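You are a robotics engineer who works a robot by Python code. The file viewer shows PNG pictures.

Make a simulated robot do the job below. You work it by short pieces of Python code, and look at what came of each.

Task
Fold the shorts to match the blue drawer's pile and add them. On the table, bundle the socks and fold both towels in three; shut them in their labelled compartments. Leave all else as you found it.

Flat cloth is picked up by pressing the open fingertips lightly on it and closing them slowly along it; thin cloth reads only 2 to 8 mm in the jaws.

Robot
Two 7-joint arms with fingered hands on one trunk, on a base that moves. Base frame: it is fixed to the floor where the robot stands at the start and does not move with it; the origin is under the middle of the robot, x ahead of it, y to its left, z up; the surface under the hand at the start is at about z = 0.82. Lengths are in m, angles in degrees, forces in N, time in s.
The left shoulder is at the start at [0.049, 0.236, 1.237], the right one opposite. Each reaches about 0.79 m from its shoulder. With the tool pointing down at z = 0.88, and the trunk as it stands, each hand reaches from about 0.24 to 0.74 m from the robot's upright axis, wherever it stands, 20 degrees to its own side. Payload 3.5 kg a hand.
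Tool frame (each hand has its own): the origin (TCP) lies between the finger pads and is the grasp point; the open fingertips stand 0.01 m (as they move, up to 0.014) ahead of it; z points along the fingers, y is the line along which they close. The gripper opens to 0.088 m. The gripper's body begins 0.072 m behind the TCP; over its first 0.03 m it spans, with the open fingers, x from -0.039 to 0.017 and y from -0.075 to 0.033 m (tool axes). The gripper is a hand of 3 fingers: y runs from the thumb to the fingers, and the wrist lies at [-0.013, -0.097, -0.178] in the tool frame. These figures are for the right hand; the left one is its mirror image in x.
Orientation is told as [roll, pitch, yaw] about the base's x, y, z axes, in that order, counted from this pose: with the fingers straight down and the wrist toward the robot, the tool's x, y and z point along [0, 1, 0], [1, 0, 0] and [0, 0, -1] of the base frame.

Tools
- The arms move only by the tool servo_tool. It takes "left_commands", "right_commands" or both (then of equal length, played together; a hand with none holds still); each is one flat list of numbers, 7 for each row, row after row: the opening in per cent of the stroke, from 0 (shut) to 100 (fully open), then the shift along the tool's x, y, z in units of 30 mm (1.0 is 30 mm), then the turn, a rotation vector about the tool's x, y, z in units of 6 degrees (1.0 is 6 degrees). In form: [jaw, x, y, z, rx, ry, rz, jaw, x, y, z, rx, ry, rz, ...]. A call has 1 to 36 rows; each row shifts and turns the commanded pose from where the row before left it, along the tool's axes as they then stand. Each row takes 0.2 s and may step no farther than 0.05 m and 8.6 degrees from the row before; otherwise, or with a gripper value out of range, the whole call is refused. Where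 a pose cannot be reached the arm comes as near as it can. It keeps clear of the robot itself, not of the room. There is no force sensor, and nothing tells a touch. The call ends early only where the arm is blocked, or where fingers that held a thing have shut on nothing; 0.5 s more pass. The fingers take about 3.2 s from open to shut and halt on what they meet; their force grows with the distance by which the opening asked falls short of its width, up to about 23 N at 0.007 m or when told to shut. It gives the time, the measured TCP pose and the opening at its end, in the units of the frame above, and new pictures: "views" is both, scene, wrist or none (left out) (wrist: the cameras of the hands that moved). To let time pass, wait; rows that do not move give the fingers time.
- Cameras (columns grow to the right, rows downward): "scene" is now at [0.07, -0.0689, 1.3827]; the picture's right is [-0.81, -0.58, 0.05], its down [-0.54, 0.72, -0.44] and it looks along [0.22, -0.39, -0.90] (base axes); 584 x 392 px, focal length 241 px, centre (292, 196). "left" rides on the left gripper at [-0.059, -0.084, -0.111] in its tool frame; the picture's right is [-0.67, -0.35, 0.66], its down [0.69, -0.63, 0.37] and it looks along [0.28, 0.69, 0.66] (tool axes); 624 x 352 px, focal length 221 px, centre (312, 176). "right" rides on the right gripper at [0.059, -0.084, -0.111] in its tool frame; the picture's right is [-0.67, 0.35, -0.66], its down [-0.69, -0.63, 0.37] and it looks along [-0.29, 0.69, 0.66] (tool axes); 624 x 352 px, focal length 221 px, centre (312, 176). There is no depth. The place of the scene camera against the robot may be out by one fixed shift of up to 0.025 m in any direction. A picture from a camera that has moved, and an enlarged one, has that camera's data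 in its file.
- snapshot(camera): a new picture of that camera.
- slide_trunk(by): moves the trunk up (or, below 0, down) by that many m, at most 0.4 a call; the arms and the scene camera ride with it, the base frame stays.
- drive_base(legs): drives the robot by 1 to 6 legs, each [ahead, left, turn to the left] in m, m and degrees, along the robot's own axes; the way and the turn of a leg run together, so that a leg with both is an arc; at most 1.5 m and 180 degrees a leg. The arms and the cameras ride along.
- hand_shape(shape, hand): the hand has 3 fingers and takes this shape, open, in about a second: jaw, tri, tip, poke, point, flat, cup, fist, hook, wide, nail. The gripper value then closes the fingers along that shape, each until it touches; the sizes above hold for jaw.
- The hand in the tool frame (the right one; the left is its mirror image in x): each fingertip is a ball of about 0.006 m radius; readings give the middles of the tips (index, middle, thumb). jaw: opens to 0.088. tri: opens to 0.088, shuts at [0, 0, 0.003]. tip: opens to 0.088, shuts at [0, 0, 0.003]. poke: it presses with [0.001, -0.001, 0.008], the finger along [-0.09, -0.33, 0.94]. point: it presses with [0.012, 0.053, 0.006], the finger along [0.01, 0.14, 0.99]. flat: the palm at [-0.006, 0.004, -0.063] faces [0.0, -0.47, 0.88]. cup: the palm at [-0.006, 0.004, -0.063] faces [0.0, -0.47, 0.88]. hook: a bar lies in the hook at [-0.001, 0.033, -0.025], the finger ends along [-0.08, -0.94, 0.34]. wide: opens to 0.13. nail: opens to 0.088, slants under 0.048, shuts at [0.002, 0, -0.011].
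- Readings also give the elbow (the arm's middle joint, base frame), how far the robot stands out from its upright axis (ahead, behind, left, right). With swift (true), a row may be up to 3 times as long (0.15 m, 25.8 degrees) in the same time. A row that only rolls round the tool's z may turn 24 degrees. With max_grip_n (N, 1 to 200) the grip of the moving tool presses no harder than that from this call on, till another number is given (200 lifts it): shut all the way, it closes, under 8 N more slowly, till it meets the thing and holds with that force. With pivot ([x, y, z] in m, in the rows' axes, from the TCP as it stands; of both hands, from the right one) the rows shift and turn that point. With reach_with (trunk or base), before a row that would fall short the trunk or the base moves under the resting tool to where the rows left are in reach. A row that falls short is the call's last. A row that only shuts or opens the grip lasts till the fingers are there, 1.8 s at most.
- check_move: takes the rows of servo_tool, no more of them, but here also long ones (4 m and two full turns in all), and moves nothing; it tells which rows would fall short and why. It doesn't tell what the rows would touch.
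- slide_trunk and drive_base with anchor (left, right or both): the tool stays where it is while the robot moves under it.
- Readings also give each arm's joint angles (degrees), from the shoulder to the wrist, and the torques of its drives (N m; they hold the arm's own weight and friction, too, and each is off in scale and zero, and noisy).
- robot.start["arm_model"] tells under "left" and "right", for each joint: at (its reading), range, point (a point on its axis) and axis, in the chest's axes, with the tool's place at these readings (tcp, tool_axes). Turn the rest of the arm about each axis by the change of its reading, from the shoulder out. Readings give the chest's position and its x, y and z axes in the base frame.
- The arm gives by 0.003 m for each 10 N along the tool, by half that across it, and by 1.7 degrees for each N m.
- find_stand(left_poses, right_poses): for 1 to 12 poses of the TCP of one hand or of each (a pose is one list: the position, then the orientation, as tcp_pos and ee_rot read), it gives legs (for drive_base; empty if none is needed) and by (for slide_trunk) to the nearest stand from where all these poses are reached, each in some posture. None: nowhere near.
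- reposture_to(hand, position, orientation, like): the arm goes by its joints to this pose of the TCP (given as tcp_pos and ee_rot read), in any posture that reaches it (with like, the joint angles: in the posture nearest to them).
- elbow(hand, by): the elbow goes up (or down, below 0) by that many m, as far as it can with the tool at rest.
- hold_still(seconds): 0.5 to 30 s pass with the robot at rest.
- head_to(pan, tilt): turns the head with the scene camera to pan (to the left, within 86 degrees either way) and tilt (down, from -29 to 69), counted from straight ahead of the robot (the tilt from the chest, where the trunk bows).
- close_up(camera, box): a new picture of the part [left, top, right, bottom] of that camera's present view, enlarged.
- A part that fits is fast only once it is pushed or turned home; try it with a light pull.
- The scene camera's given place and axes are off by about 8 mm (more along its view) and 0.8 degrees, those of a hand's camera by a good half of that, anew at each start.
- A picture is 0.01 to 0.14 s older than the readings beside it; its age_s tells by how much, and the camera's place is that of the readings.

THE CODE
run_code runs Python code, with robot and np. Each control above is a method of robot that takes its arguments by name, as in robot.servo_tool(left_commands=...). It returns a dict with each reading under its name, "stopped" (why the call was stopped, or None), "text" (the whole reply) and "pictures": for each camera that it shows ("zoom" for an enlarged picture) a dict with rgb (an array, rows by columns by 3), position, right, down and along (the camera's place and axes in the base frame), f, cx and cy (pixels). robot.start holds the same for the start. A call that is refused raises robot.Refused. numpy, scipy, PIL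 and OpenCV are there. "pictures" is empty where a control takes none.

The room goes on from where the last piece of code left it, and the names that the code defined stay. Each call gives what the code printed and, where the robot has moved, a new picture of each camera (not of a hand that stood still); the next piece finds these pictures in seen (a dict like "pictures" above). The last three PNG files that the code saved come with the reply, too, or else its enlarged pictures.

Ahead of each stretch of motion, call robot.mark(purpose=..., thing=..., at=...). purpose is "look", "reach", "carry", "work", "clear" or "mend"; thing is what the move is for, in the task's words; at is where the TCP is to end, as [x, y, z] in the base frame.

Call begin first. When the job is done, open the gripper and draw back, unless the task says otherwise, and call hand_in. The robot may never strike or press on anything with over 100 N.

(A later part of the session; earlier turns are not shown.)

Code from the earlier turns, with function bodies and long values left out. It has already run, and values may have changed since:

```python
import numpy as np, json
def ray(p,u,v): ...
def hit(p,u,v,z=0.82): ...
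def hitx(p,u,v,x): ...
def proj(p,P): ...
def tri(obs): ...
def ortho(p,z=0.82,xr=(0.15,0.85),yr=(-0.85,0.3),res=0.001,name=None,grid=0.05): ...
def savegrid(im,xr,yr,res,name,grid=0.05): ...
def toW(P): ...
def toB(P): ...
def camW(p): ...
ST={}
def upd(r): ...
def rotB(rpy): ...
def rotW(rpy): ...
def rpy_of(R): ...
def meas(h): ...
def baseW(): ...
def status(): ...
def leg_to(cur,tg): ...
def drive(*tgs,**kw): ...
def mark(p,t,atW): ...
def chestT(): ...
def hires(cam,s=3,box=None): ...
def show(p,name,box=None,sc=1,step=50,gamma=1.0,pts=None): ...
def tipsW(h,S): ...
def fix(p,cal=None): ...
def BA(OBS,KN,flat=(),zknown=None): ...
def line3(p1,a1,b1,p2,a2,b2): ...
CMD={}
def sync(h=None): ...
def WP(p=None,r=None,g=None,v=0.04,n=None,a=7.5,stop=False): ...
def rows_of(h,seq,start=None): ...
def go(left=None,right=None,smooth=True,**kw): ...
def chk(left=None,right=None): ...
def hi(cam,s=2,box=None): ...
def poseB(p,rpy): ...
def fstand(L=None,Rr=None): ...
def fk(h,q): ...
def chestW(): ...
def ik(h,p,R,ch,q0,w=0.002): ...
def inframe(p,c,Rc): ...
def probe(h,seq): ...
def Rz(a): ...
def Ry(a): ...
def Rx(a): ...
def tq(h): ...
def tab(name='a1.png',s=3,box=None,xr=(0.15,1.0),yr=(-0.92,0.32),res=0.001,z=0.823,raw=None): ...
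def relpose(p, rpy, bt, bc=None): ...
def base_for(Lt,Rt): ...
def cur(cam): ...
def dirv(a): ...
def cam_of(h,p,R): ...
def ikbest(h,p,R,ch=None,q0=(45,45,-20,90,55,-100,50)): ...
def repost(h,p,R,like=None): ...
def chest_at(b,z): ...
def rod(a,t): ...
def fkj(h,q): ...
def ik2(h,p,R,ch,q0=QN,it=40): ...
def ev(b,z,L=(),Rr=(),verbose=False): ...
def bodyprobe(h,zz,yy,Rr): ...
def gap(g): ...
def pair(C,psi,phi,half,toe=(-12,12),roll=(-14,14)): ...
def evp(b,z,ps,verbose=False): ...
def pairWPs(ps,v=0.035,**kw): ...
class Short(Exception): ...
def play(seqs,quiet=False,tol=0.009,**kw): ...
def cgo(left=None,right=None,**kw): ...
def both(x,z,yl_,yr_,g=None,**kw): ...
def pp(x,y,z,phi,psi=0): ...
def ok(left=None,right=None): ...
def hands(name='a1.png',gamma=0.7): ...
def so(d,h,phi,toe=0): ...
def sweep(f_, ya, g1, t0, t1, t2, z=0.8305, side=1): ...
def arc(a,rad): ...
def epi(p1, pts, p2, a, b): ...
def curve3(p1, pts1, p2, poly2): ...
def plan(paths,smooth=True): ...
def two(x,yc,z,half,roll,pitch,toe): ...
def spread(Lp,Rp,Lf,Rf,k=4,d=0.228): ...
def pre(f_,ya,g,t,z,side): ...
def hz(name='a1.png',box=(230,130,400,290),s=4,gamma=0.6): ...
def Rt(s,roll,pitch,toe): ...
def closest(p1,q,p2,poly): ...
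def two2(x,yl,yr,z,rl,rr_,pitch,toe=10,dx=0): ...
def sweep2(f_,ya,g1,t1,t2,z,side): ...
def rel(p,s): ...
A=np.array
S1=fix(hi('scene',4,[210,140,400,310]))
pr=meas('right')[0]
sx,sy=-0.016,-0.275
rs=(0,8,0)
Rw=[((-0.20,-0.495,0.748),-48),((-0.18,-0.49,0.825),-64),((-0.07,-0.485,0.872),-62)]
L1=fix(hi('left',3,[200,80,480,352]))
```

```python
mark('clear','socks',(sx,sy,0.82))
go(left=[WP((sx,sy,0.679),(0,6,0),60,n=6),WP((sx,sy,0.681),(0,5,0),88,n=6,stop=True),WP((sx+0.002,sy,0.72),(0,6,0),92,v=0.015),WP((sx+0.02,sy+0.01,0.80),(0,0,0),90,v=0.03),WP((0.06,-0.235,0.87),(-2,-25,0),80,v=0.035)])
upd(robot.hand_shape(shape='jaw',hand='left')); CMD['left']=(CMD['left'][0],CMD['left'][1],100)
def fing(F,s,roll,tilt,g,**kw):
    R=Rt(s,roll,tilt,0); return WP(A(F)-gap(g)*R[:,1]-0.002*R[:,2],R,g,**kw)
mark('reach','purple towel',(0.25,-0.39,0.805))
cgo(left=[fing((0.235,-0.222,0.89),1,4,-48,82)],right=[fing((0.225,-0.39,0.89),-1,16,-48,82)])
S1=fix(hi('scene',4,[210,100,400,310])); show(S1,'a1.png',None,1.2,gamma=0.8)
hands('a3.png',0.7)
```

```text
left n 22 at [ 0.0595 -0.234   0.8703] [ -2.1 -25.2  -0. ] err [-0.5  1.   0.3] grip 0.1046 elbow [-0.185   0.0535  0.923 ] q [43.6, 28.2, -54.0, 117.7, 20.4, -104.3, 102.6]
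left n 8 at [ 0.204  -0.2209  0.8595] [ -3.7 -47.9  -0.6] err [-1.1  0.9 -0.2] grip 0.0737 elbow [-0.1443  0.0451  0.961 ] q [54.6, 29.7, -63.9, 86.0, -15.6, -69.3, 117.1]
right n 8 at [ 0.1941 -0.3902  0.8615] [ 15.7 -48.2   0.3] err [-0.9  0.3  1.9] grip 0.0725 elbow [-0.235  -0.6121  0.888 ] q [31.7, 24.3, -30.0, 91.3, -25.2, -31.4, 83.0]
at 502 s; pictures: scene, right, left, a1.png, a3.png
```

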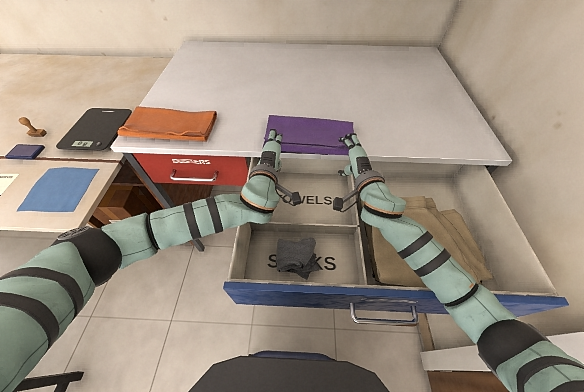

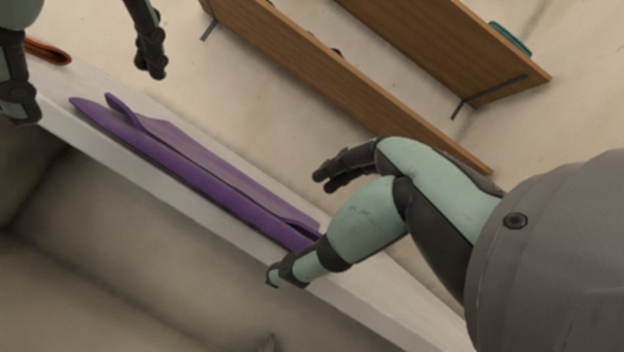

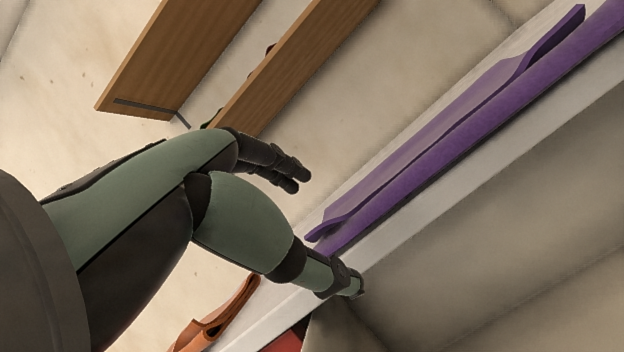

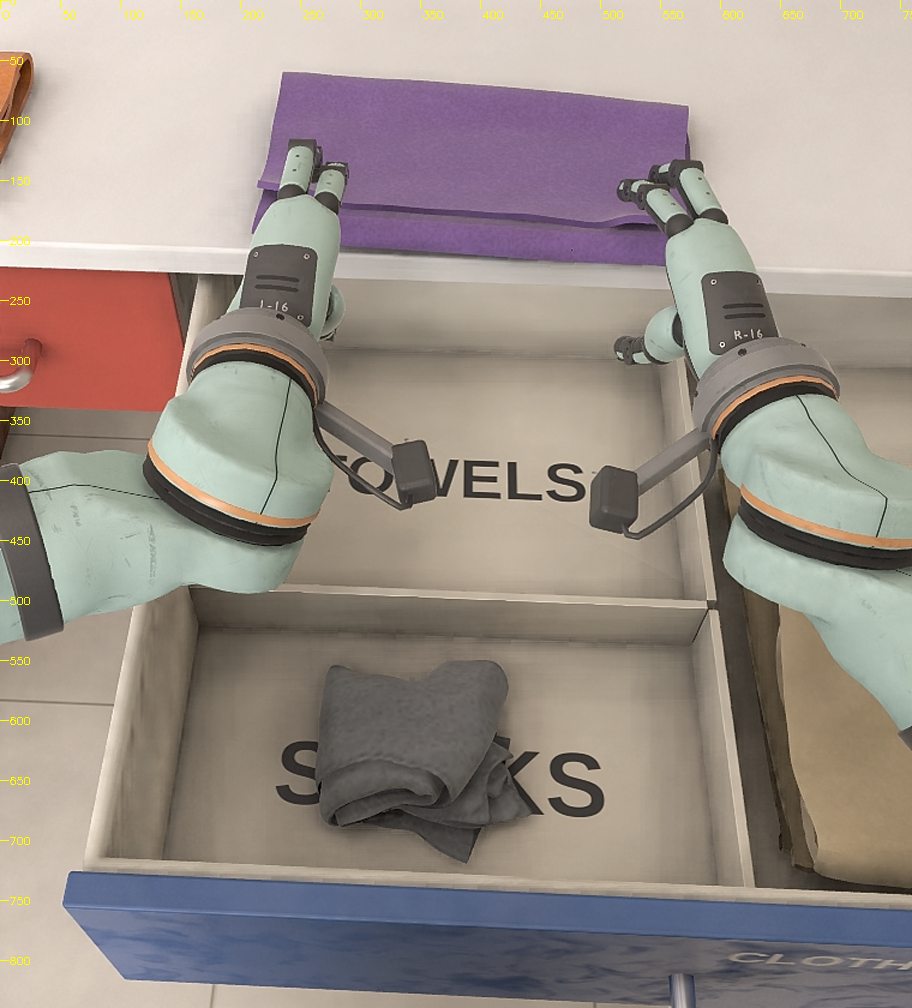

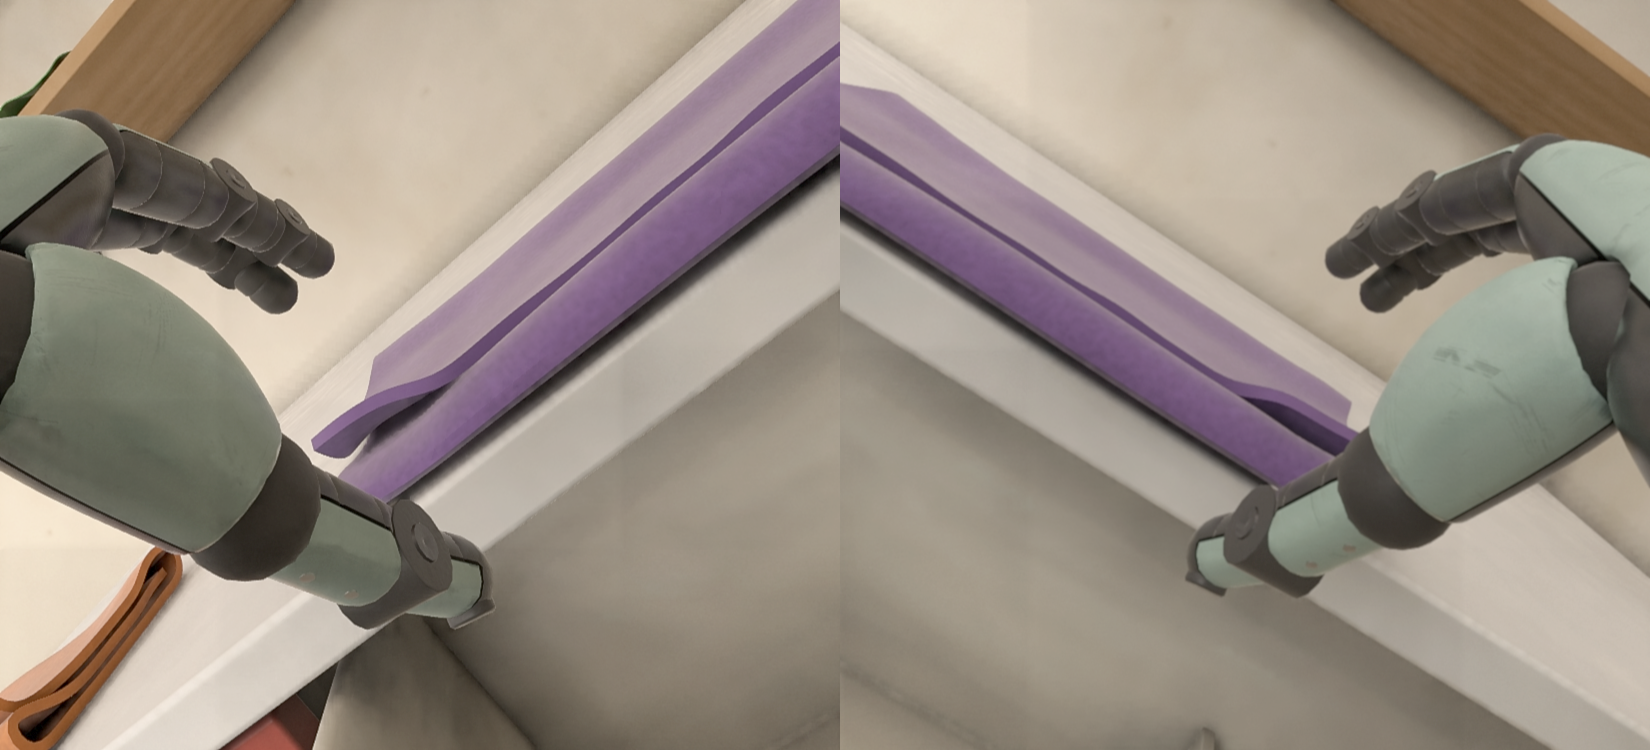

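```python
cgo(left=[fing((0.278,-0.222,0.856),1,4,-46,86,v=0.025),fing((0.29,-0.222,0.8355),1,4,-46,86,v=0.01,stop=True)],
    right=[fing((0.268,-0.39,0.856),-1,14,-46,86,v=0.025),fing((0.28,-0.39,0.8365),-1,14,-46,86,v=0.01,stop=True)])
print(np.round(tipsW('left',ST),4),np.round(tipsW('right',ST),4))
mark('work','purple towel',(0.22,-0.39,0.81))
go(left=[fing((0.262,-0.222,0.8355),1,4,-47,70,v=0.008,stop=True)],right=[fing((0.257,-0.39,0.8365),-1,14,-47,70,v=0.008,stop=True)])
print(np.round(tipsW('left',ST),4),np.round(tipsW('right',ST),4))
S1=fix(hi('scene',6,[250,105,370,175])); show(S1,'a1.png',None,1.6,gamma=0.7)
ortho(S1,0.832,(0.15,0.45),(-0.5,-0.12),0.0005,'a2.png');
hands('a3.png',0.7)
```

```text
left n 6 at [ 0.2569 -0.221   0.806 ] [ -3.7 -46.3  -0.1] err [-0.9  0.9  1. ] grip 0.0766 elbow [-0.1279 -0.0064  0.967 ] q [59.7, 20.9, -68.1, 59.6, -24.7, -55.8, 127.0]
right n 6 at [ 0.2469 -0.3902  0.8075] [ 13.9 -46.3  -0.1] err [-0.9  0.3  1.5] grip 0.0756 elbow [-0.2063 -0.5584  0.892 ] q [37.8, 14.4, -23.7, 67.2, -46.3, -17.6, 90.3]
[[ 0.2892 -0.2259  0.8357]
 [ 0.2904 -0.2126  0.8365]
 [ 0.2288 -0.2219  0.7732]] [[ 0.2778 -0.3848  0.8382]
 [ 0.2812 -0.3991  0.8365]
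 [ 0.219  -0.3891  0.7733]]
left n 3 at [ 0.2349 -0.2212  0.8102] [ -3.7 -46.8  -0.1] err [-0.3  0.7  0.6] grip 0.0655 elbow [-0.1378  0.0105  0.957 ] q [56.4, 23.4, -66.6, 68.1, -23.5, -60.5, 124.5]
right n 3 at [ 0.2295 -0.3904  0.8118] [ 13.9 -46.8   0. ] err [-0.7  0.1  1.3] grip 0.0653 elbow [-0.2205 -0.5707  0.885 ] q [34.8, 16.2, -25.4, 73.5, -42.1, -21.0, 88.3]
[[ 0.2638 -0.2262  0.8355]
 [ 0.2646 -0.2121  0.8374]
 [ 0.2126 -0.221   0.7821]] [[ 0.256  -0.3847  0.8363]
 [ 0.2605 -0.3981  0.8372]
 [ 0.2098 -0.3898  0.7853]]
at 506 s; pictures: scene, right, left, a1.png, a2.png, a3.png
```

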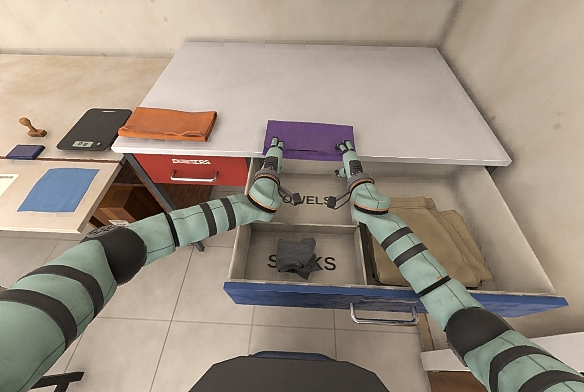

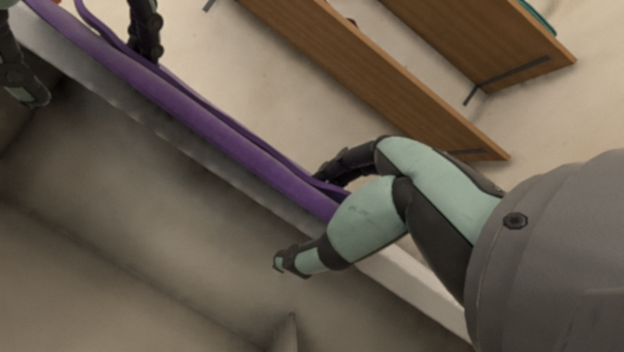

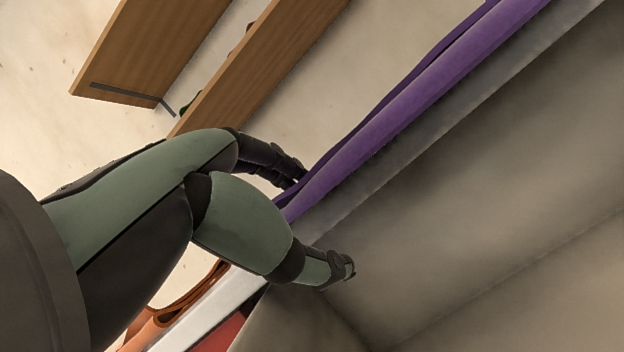

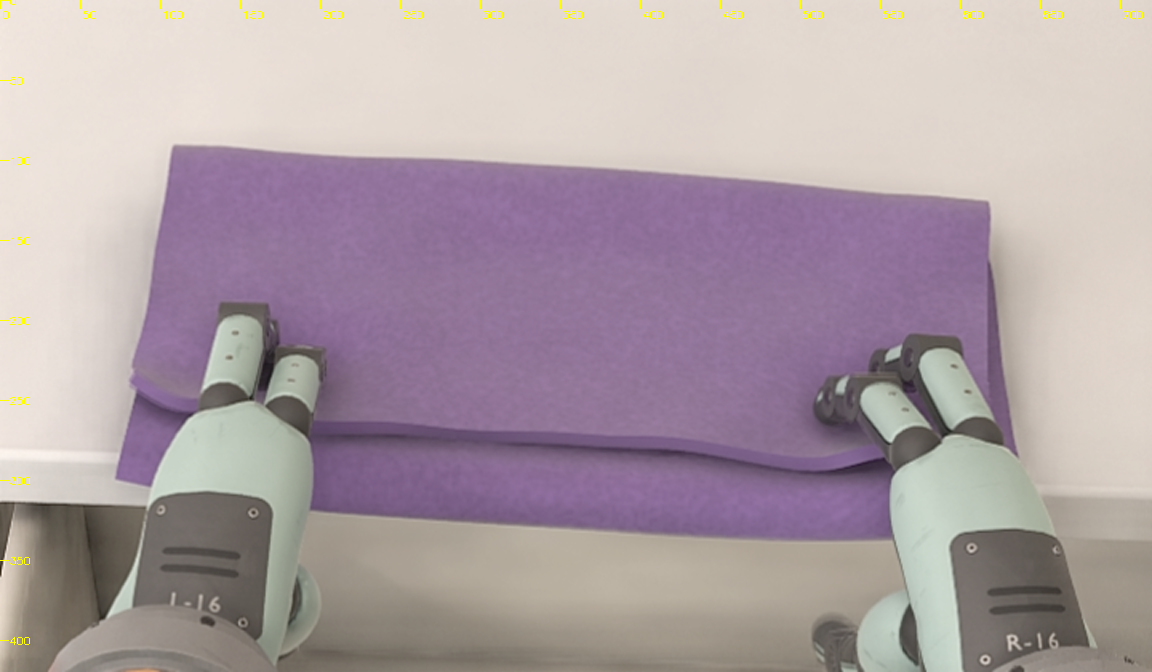

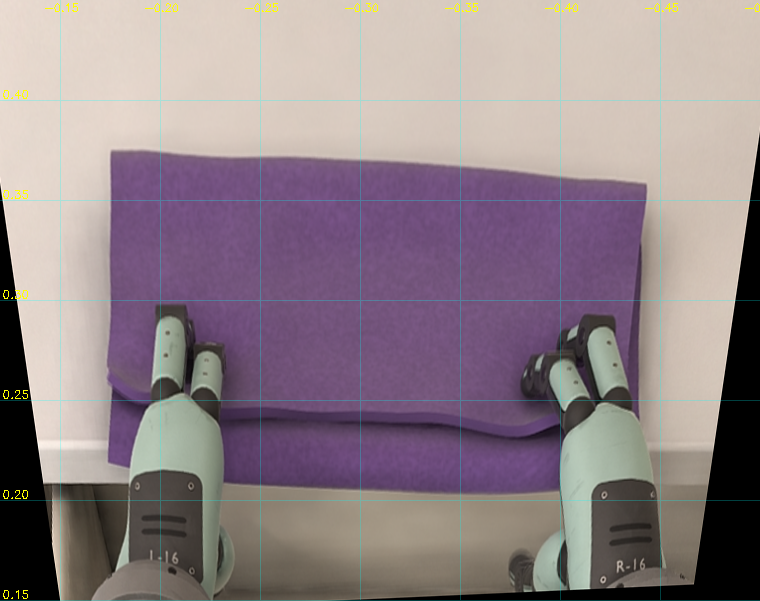

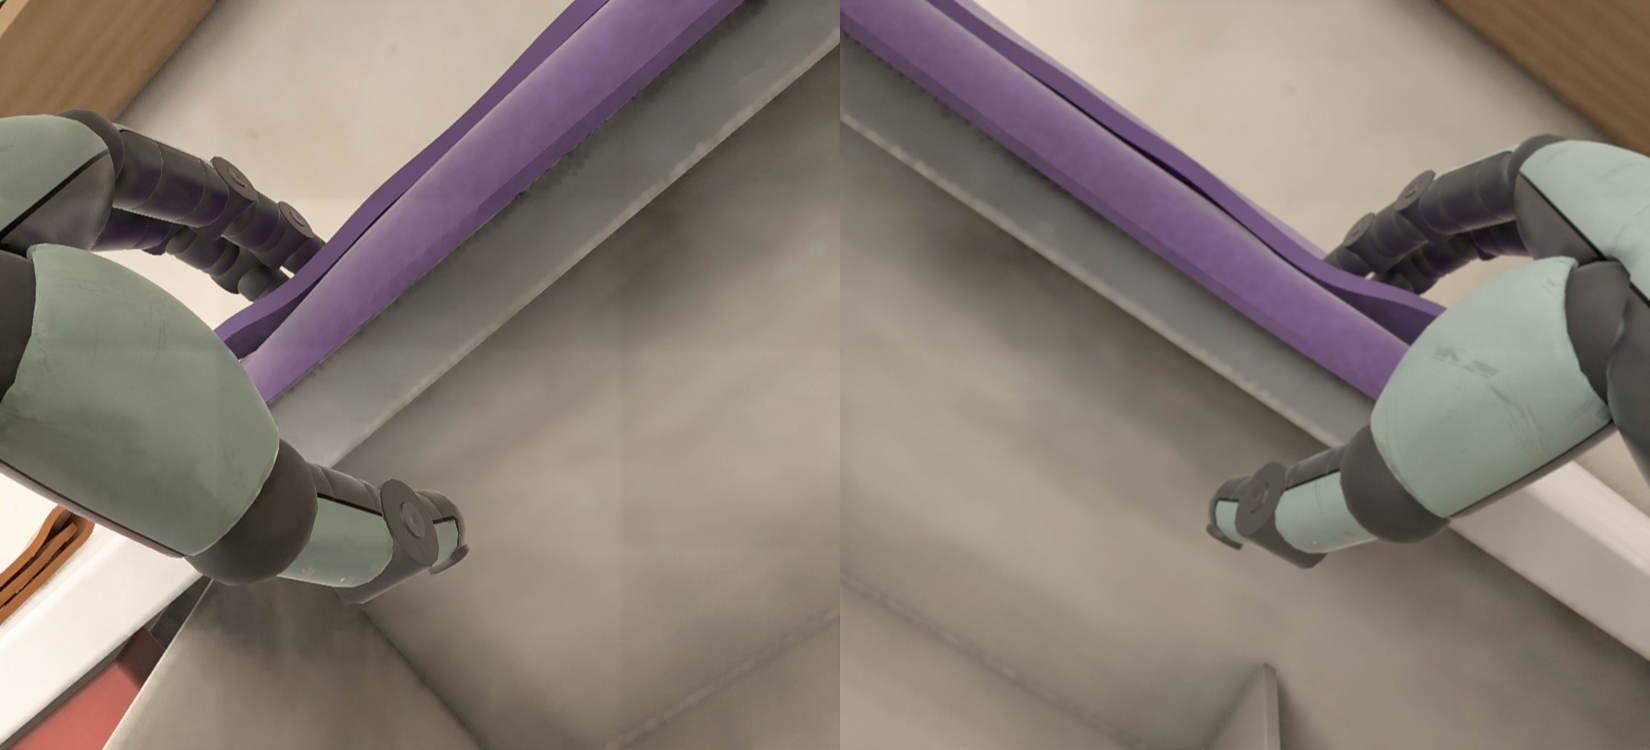

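```python
go(left=[fing((0.240,-0.222,0.8355),1,4,-52,38,v=0.005,n=6),fing((0.237,-0.222,0.8365),1,4,-55,12,n=5),fing((0.2335,-0.222,0.834),1,4,-55,0,n=3),WP(n=2)],
   right=[fing((0.240,-0.39,0.8365),-1,14,-52,38,v=0.005,n=6),fing((0.237,-0.39,0.837),-1,14,-55,12,n=5),fing((0.2335,-0.39,0.834),-1,14,-55,0,n=3),WP(n=2)],smooth=False)
print(np.round(tipsW('left',ST),4),np.round(tipsW('right',ST),4))
S1=fix(hi('scene',6,[250,105,370,185])); show(S1,'a1.png',None,1.6,gamma=0.7)
hands('a3.png',0.7)
```

```text
left n 16 at [ 0.2281 -0.2217  0.8308] [ -3.8 -55.1  -0.1] err [0.  0.2 1. ] grip 0.0061 elbow [-0.1421  0.0146  0.953 ] q [55.2, 23.9, -67.7, 69.9, -32.3, -65.7, 131.9]
right n 16 at [ 0.2277 -0.3903  0.8312] [ 14.  -55.1  -0. ] err [-0.5  0.1  1.4] grip 0.0076 elbow [-0.2328 -0.5564  0.875 ] q [32.4, 12.6, -20.6, 73.4, -76.4, -16.0, 111.9]
[[ 0.235  -0.2248  0.8365]
 [ 0.2365 -0.2131  0.8358]
 [ 0.2253 -0.2207  0.8226]] [[ 0.2353 -0.3816  0.8388]
 [ 0.2375 -0.3973  0.8364]
 [ 0.2233 -0.3877  0.8245]]
at 510 s; pictures: scene, right, left, a1.png, a3.png
```

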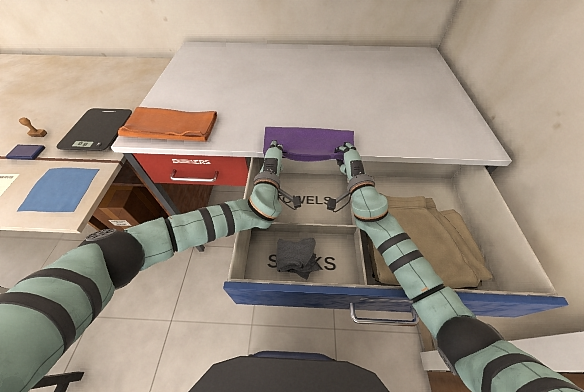

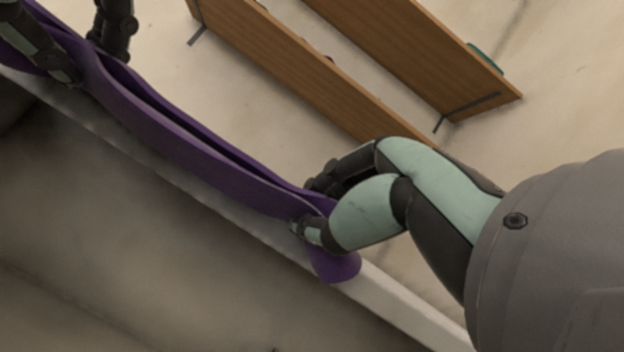

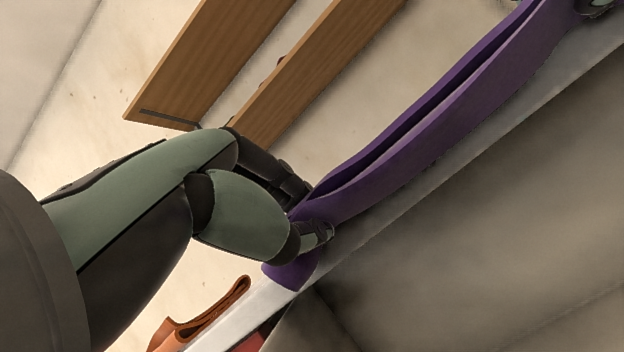

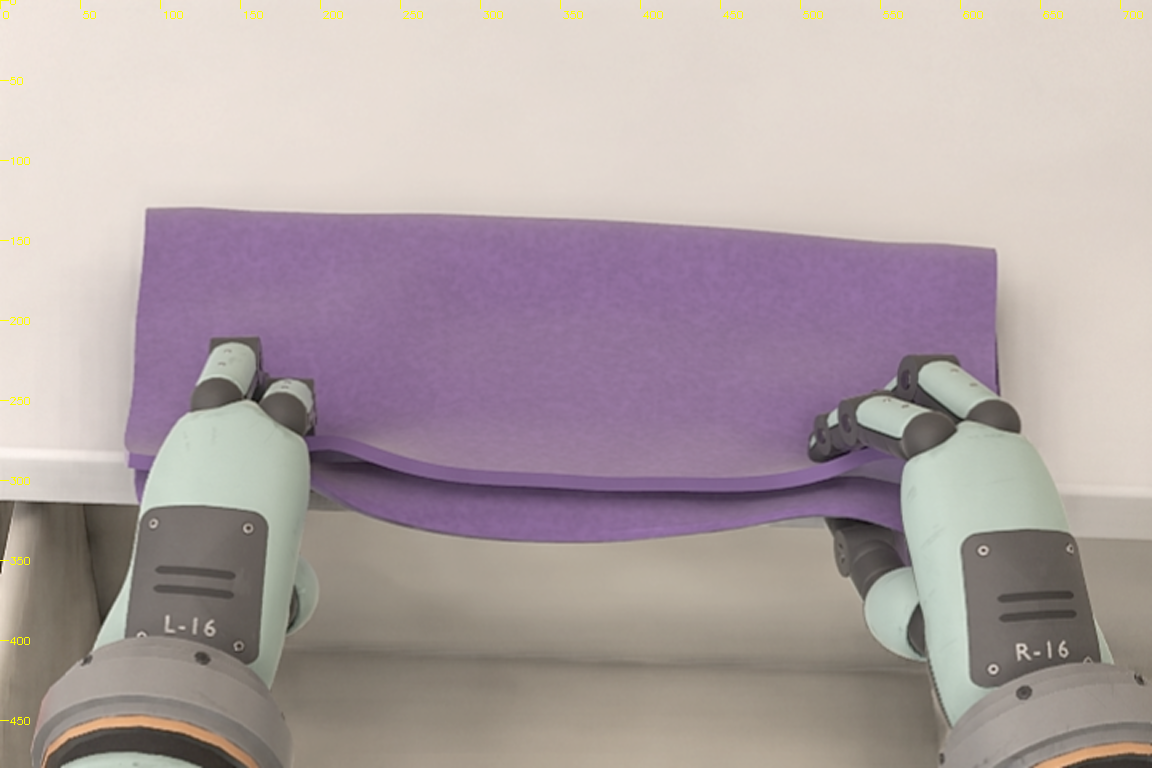

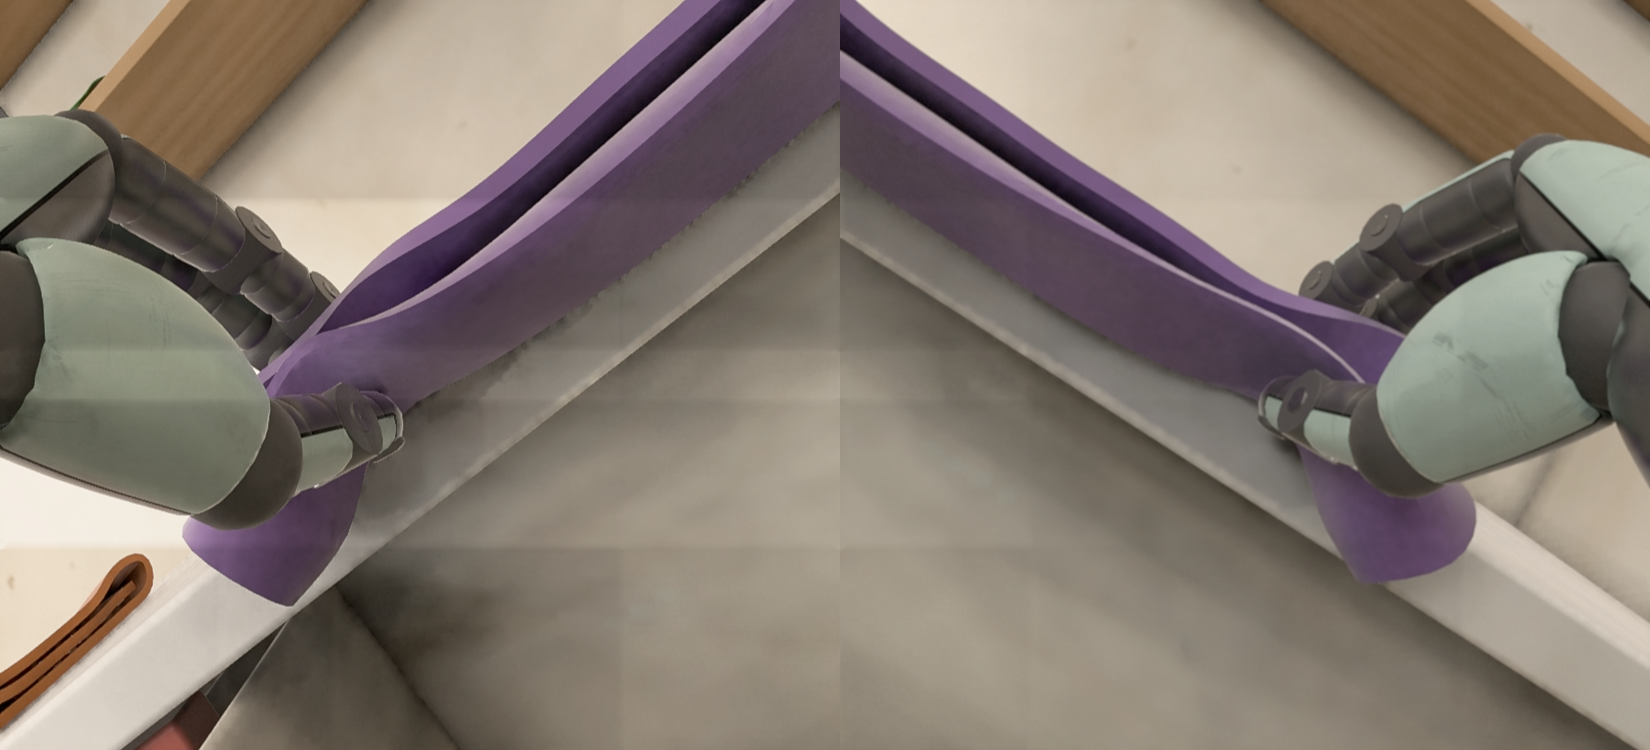

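```python
def pk(x,z,t,yl=-0.215,yr=-0.383,rl=4,rr_=14): return (A([x,yl,z]),Rt(1,rl,t,0)),(A([x,yr,z]),Rt(-1,rr_,t,0))
ps=[pk(0.195,0.865,-55,-0.22,-0.388),pk(0.145,0.885,-55,-0.217,-0.385),pk(0.150,0.835,-52,-0.214,-0.382),pk(0.175,0.80,-48,-0.213,-0.381)]
for p in ps: print(round(ev(baseW(),1.141,[p[0]],()),1),round(ev(baseW(),1.141,(),[p[1]]),1))
mark('carry','purple towel',(0.115,-0.381,0.68))
cgo(**pairWPs(ps,v=0.016,a=5))
S1=fix(hi('scene',6,[240,125,380,235])); show(S1,'a1.png',None,1.4,gamma=0.7)
hands('a3.png',0.7)
```

```text
46.2 25.0
48.2 29.5
47.6 24.6
45.1 23.5
left n 15 at [ 0.1752 -0.2123  0.7999] [ -4.  -47.9  -0.1] err [ 0.2  0.7 -0.1] grip 0.0027 elbow [-0.1674  0.0459  0.937 ] q [48.9, 28.4, -67.6, 82.9, -24.5, -69.7, 125.4]
right n 15 at [ 0.1746 -0.3803  0.8007] [ 14.  -48.2   0.1] err [-0.4  0.7  0.7] grip 0.0067 elbow [-0.2671 -0.5784  0.863 ] q [25.5, 16.3, -27.6, 84.6, -47.4, -24.8, 91.5]
at 516 s; pictures: scene, right, left, a1.png, a3.png
```

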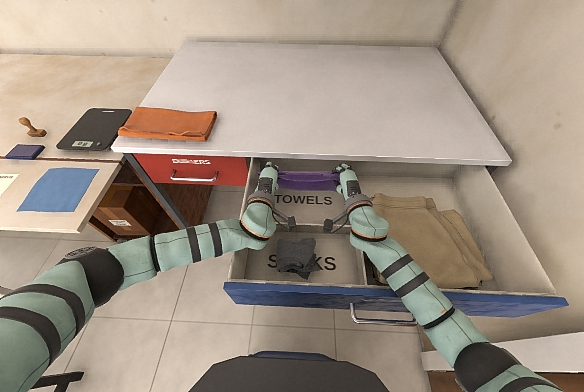

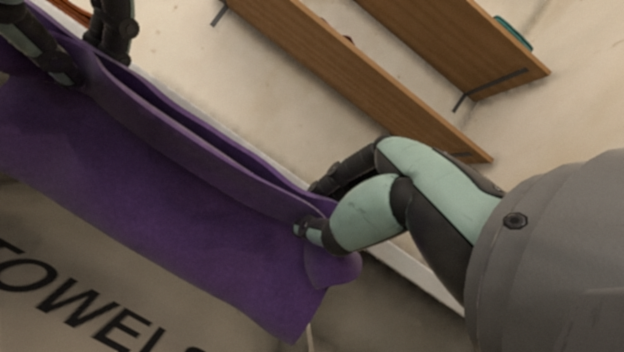

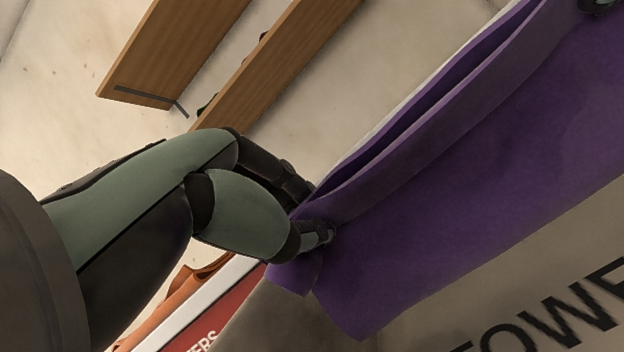

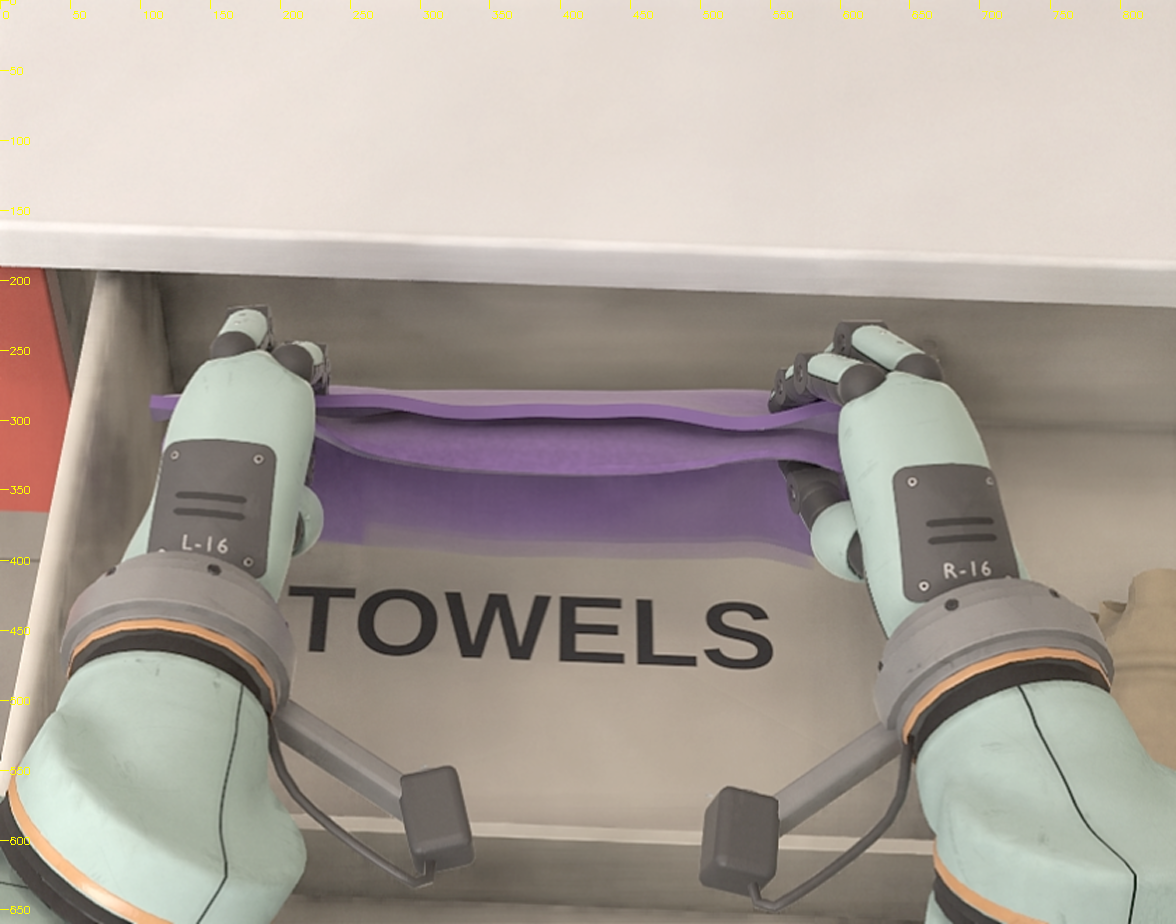

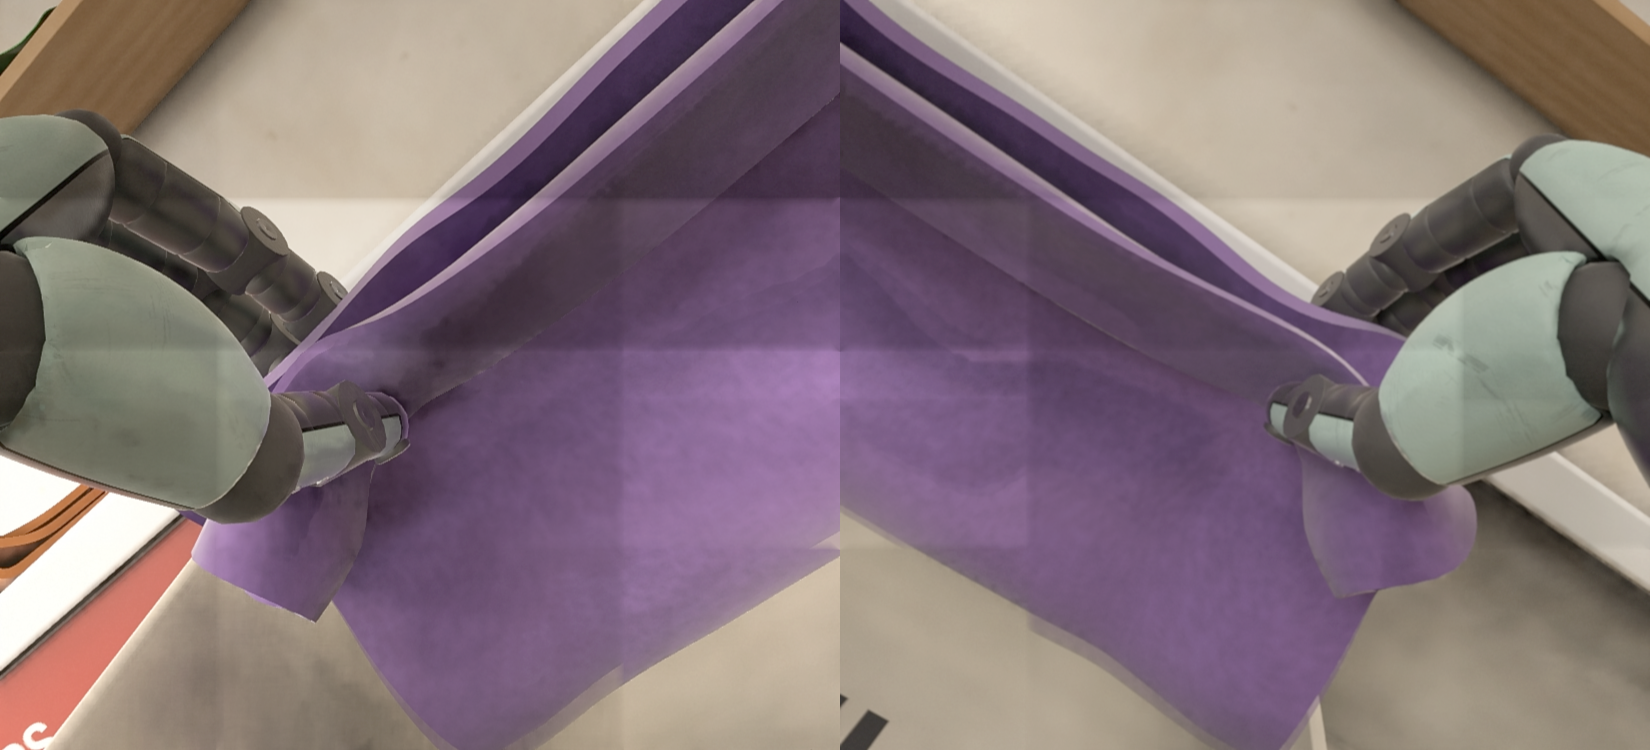

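```python
L1=fix(hi('left',2)); R1=fix(hi('right',2)); S1=fix(hi('scene',6,[255,160,352,205]))
show(L1,'a1.png',[400,200,1248,704],1.2,gamma=0.6); show(R1,'a2.png',[0,200,848,704],1.2,gamma=0.6)
def hity(p,u,v,y): d=ray(p,u,v); return p['position']+d*(y-p['position'][1])/d[1]
print(hity(L1,722,682,-0.168),hity(R1,586,688,-0.434))
```

```text
[ 0.1918 -0.168   0.7094] [ 0.1945 -0.434   0.708 ]
at 516 s; pictures: a1.png, a2.png
```

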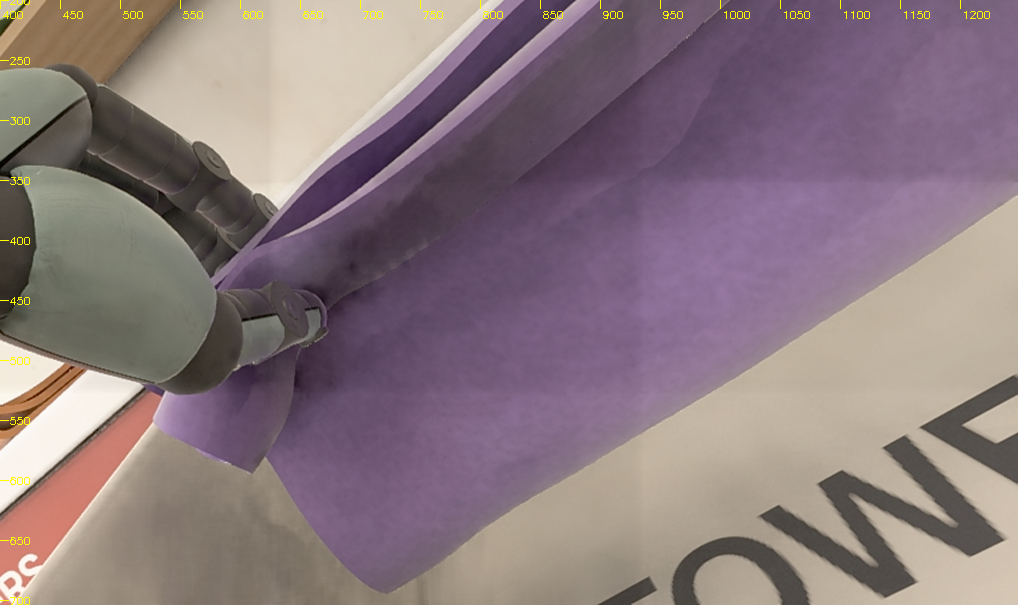

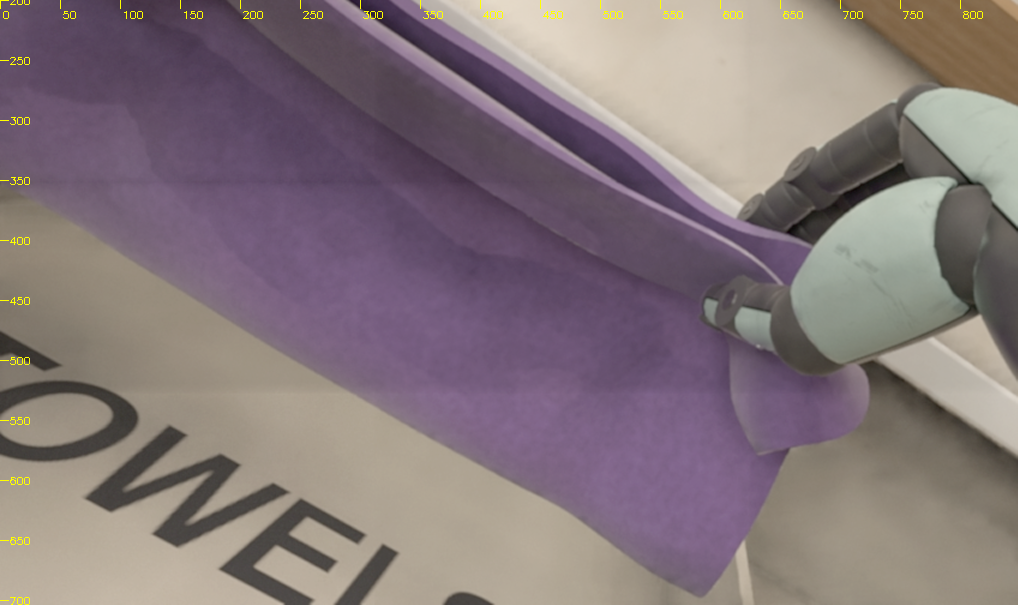

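```python
mark('carry','purple towel',(0.143,-0.381,0.682))
upd(robot.elbow(hand='right',by=0.085)); print(toW(ST['right_elbow']),ST['right_joint angles'])
Y=(-0.213,-0.381)
ps=[pk(0.205,0.772,-44,*Y),pk(0.216,0.755,-42,*Y)]
cgo(**pairWPs(ps,v=0.012,a=4))
def clear_front(h):
    p,R=meas(h); w=p+R@A([-0.013 if h=='right' else 0.013,-0.097,-0.178]); e=toW(ST[h+'_elbow']); t=np.linspace(0,1,50)[:,None]; Q=w+(e-w)*t
    edges=[np.c_[np.full(60,-0.115),np.linspace(-0.13,-0.83,60),np.full(60,0.793)],np.c_[np.linspace(-0.13,0.24,60),np.full(60,-0.137),np.full(60,0.785)]]
    return [round(float(np.linalg.norm(Q[:,None]-E[None],axis=2).min()),3) for E in edges]
print(clear_front('left'),clear_front('right'))
```

```text
[-0.1855 -0.6482  0.944 ] [45.3, 36.6, -64.9, 85.6, -36.2, -54.3, 133.3]
left n 6 at [ 0.2163 -0.2125  0.7546] [ -3.9 -42.3  -0.1] err [ 0.3  0.5 -0.4] grip 0.0021 elbow [-0.1499  0.0093  0.943 ] q [53.5, 22.2, -69.1, 64.2, -25.1, -57.9, 127.6]
right n 6 at [ 0.2156 -0.3809  0.7553] [ 14.  -41.9   0.3] err [-0.4  0.1  0.3] grip 0.0055 elbow [-0.1612 -0.6124  0.948 ] q [50.7, 30.4, -67.4, 67.5, -37.7, -43.3, 137.4]
[0.106, 0.056] [0.102, 0.302]
at 519 s; pictures: scene, right, left
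```

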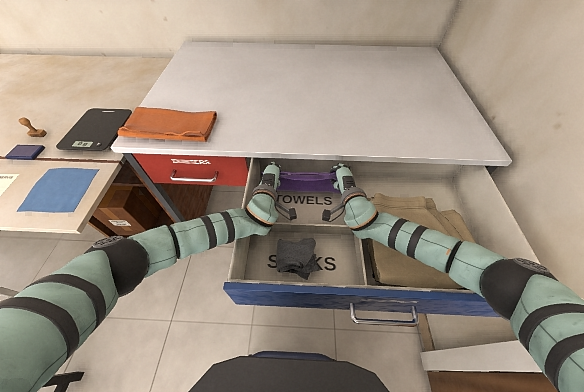

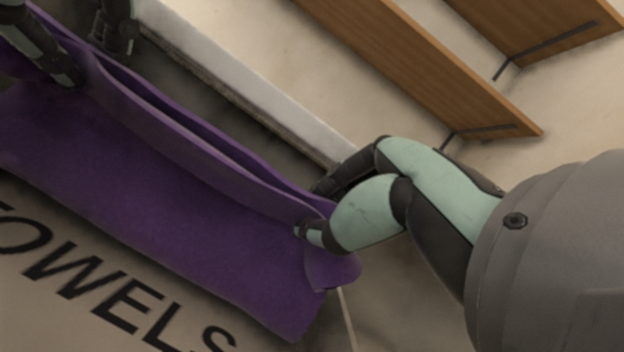

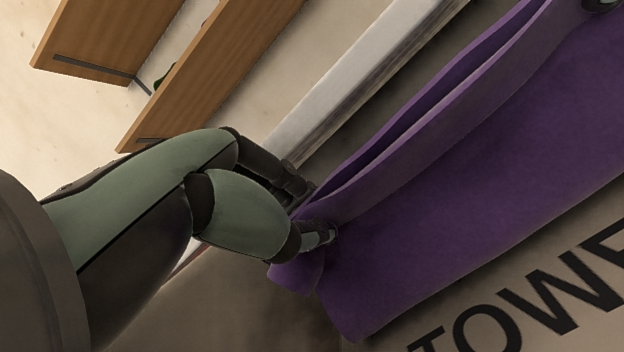

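```python
ps=[pk(0.195,0.738,-35,*Y),pk(0.166,0.712,-22,*Y),pk(0.146,0.686,-10,*Y)]
cgo(**pairWPs(ps,v=0.012,a=4))
print(clear_front('left'),clear_front('right'))
S1=fix(hi('scene',6,[240,145,380,245])); show(S1,'a1.png',None,1.4,gamma=0.7)
hands('a3.png',0.7)
```

```text
left n 10 at [ 0.1459 -0.213   0.6856] [-4.  -9.9  0.1] err [-0.1  0.  -0.4] grip 0.0 elbow [-0.1425  0.0238  0.955 ] q [55.3, 25.8, -71.2, 71.4, 21.8, -59.3, 101.1]
right n 10 at [ 0.1455 -0.3813  0.687 ] [13.9 -9.9  0. ] err [-0.5 -0.3  1. ] grip 0.0036 elbow [-0.1392 -0.628   0.986 ] q [58.7, 36.1, -81.2, 75.4, 17.6, -42.5, 111.9]
[0.12, 0.075] [0.125, 0.304]
at 522 s; pictures: scene, right, left, a1.png, a3.png
```

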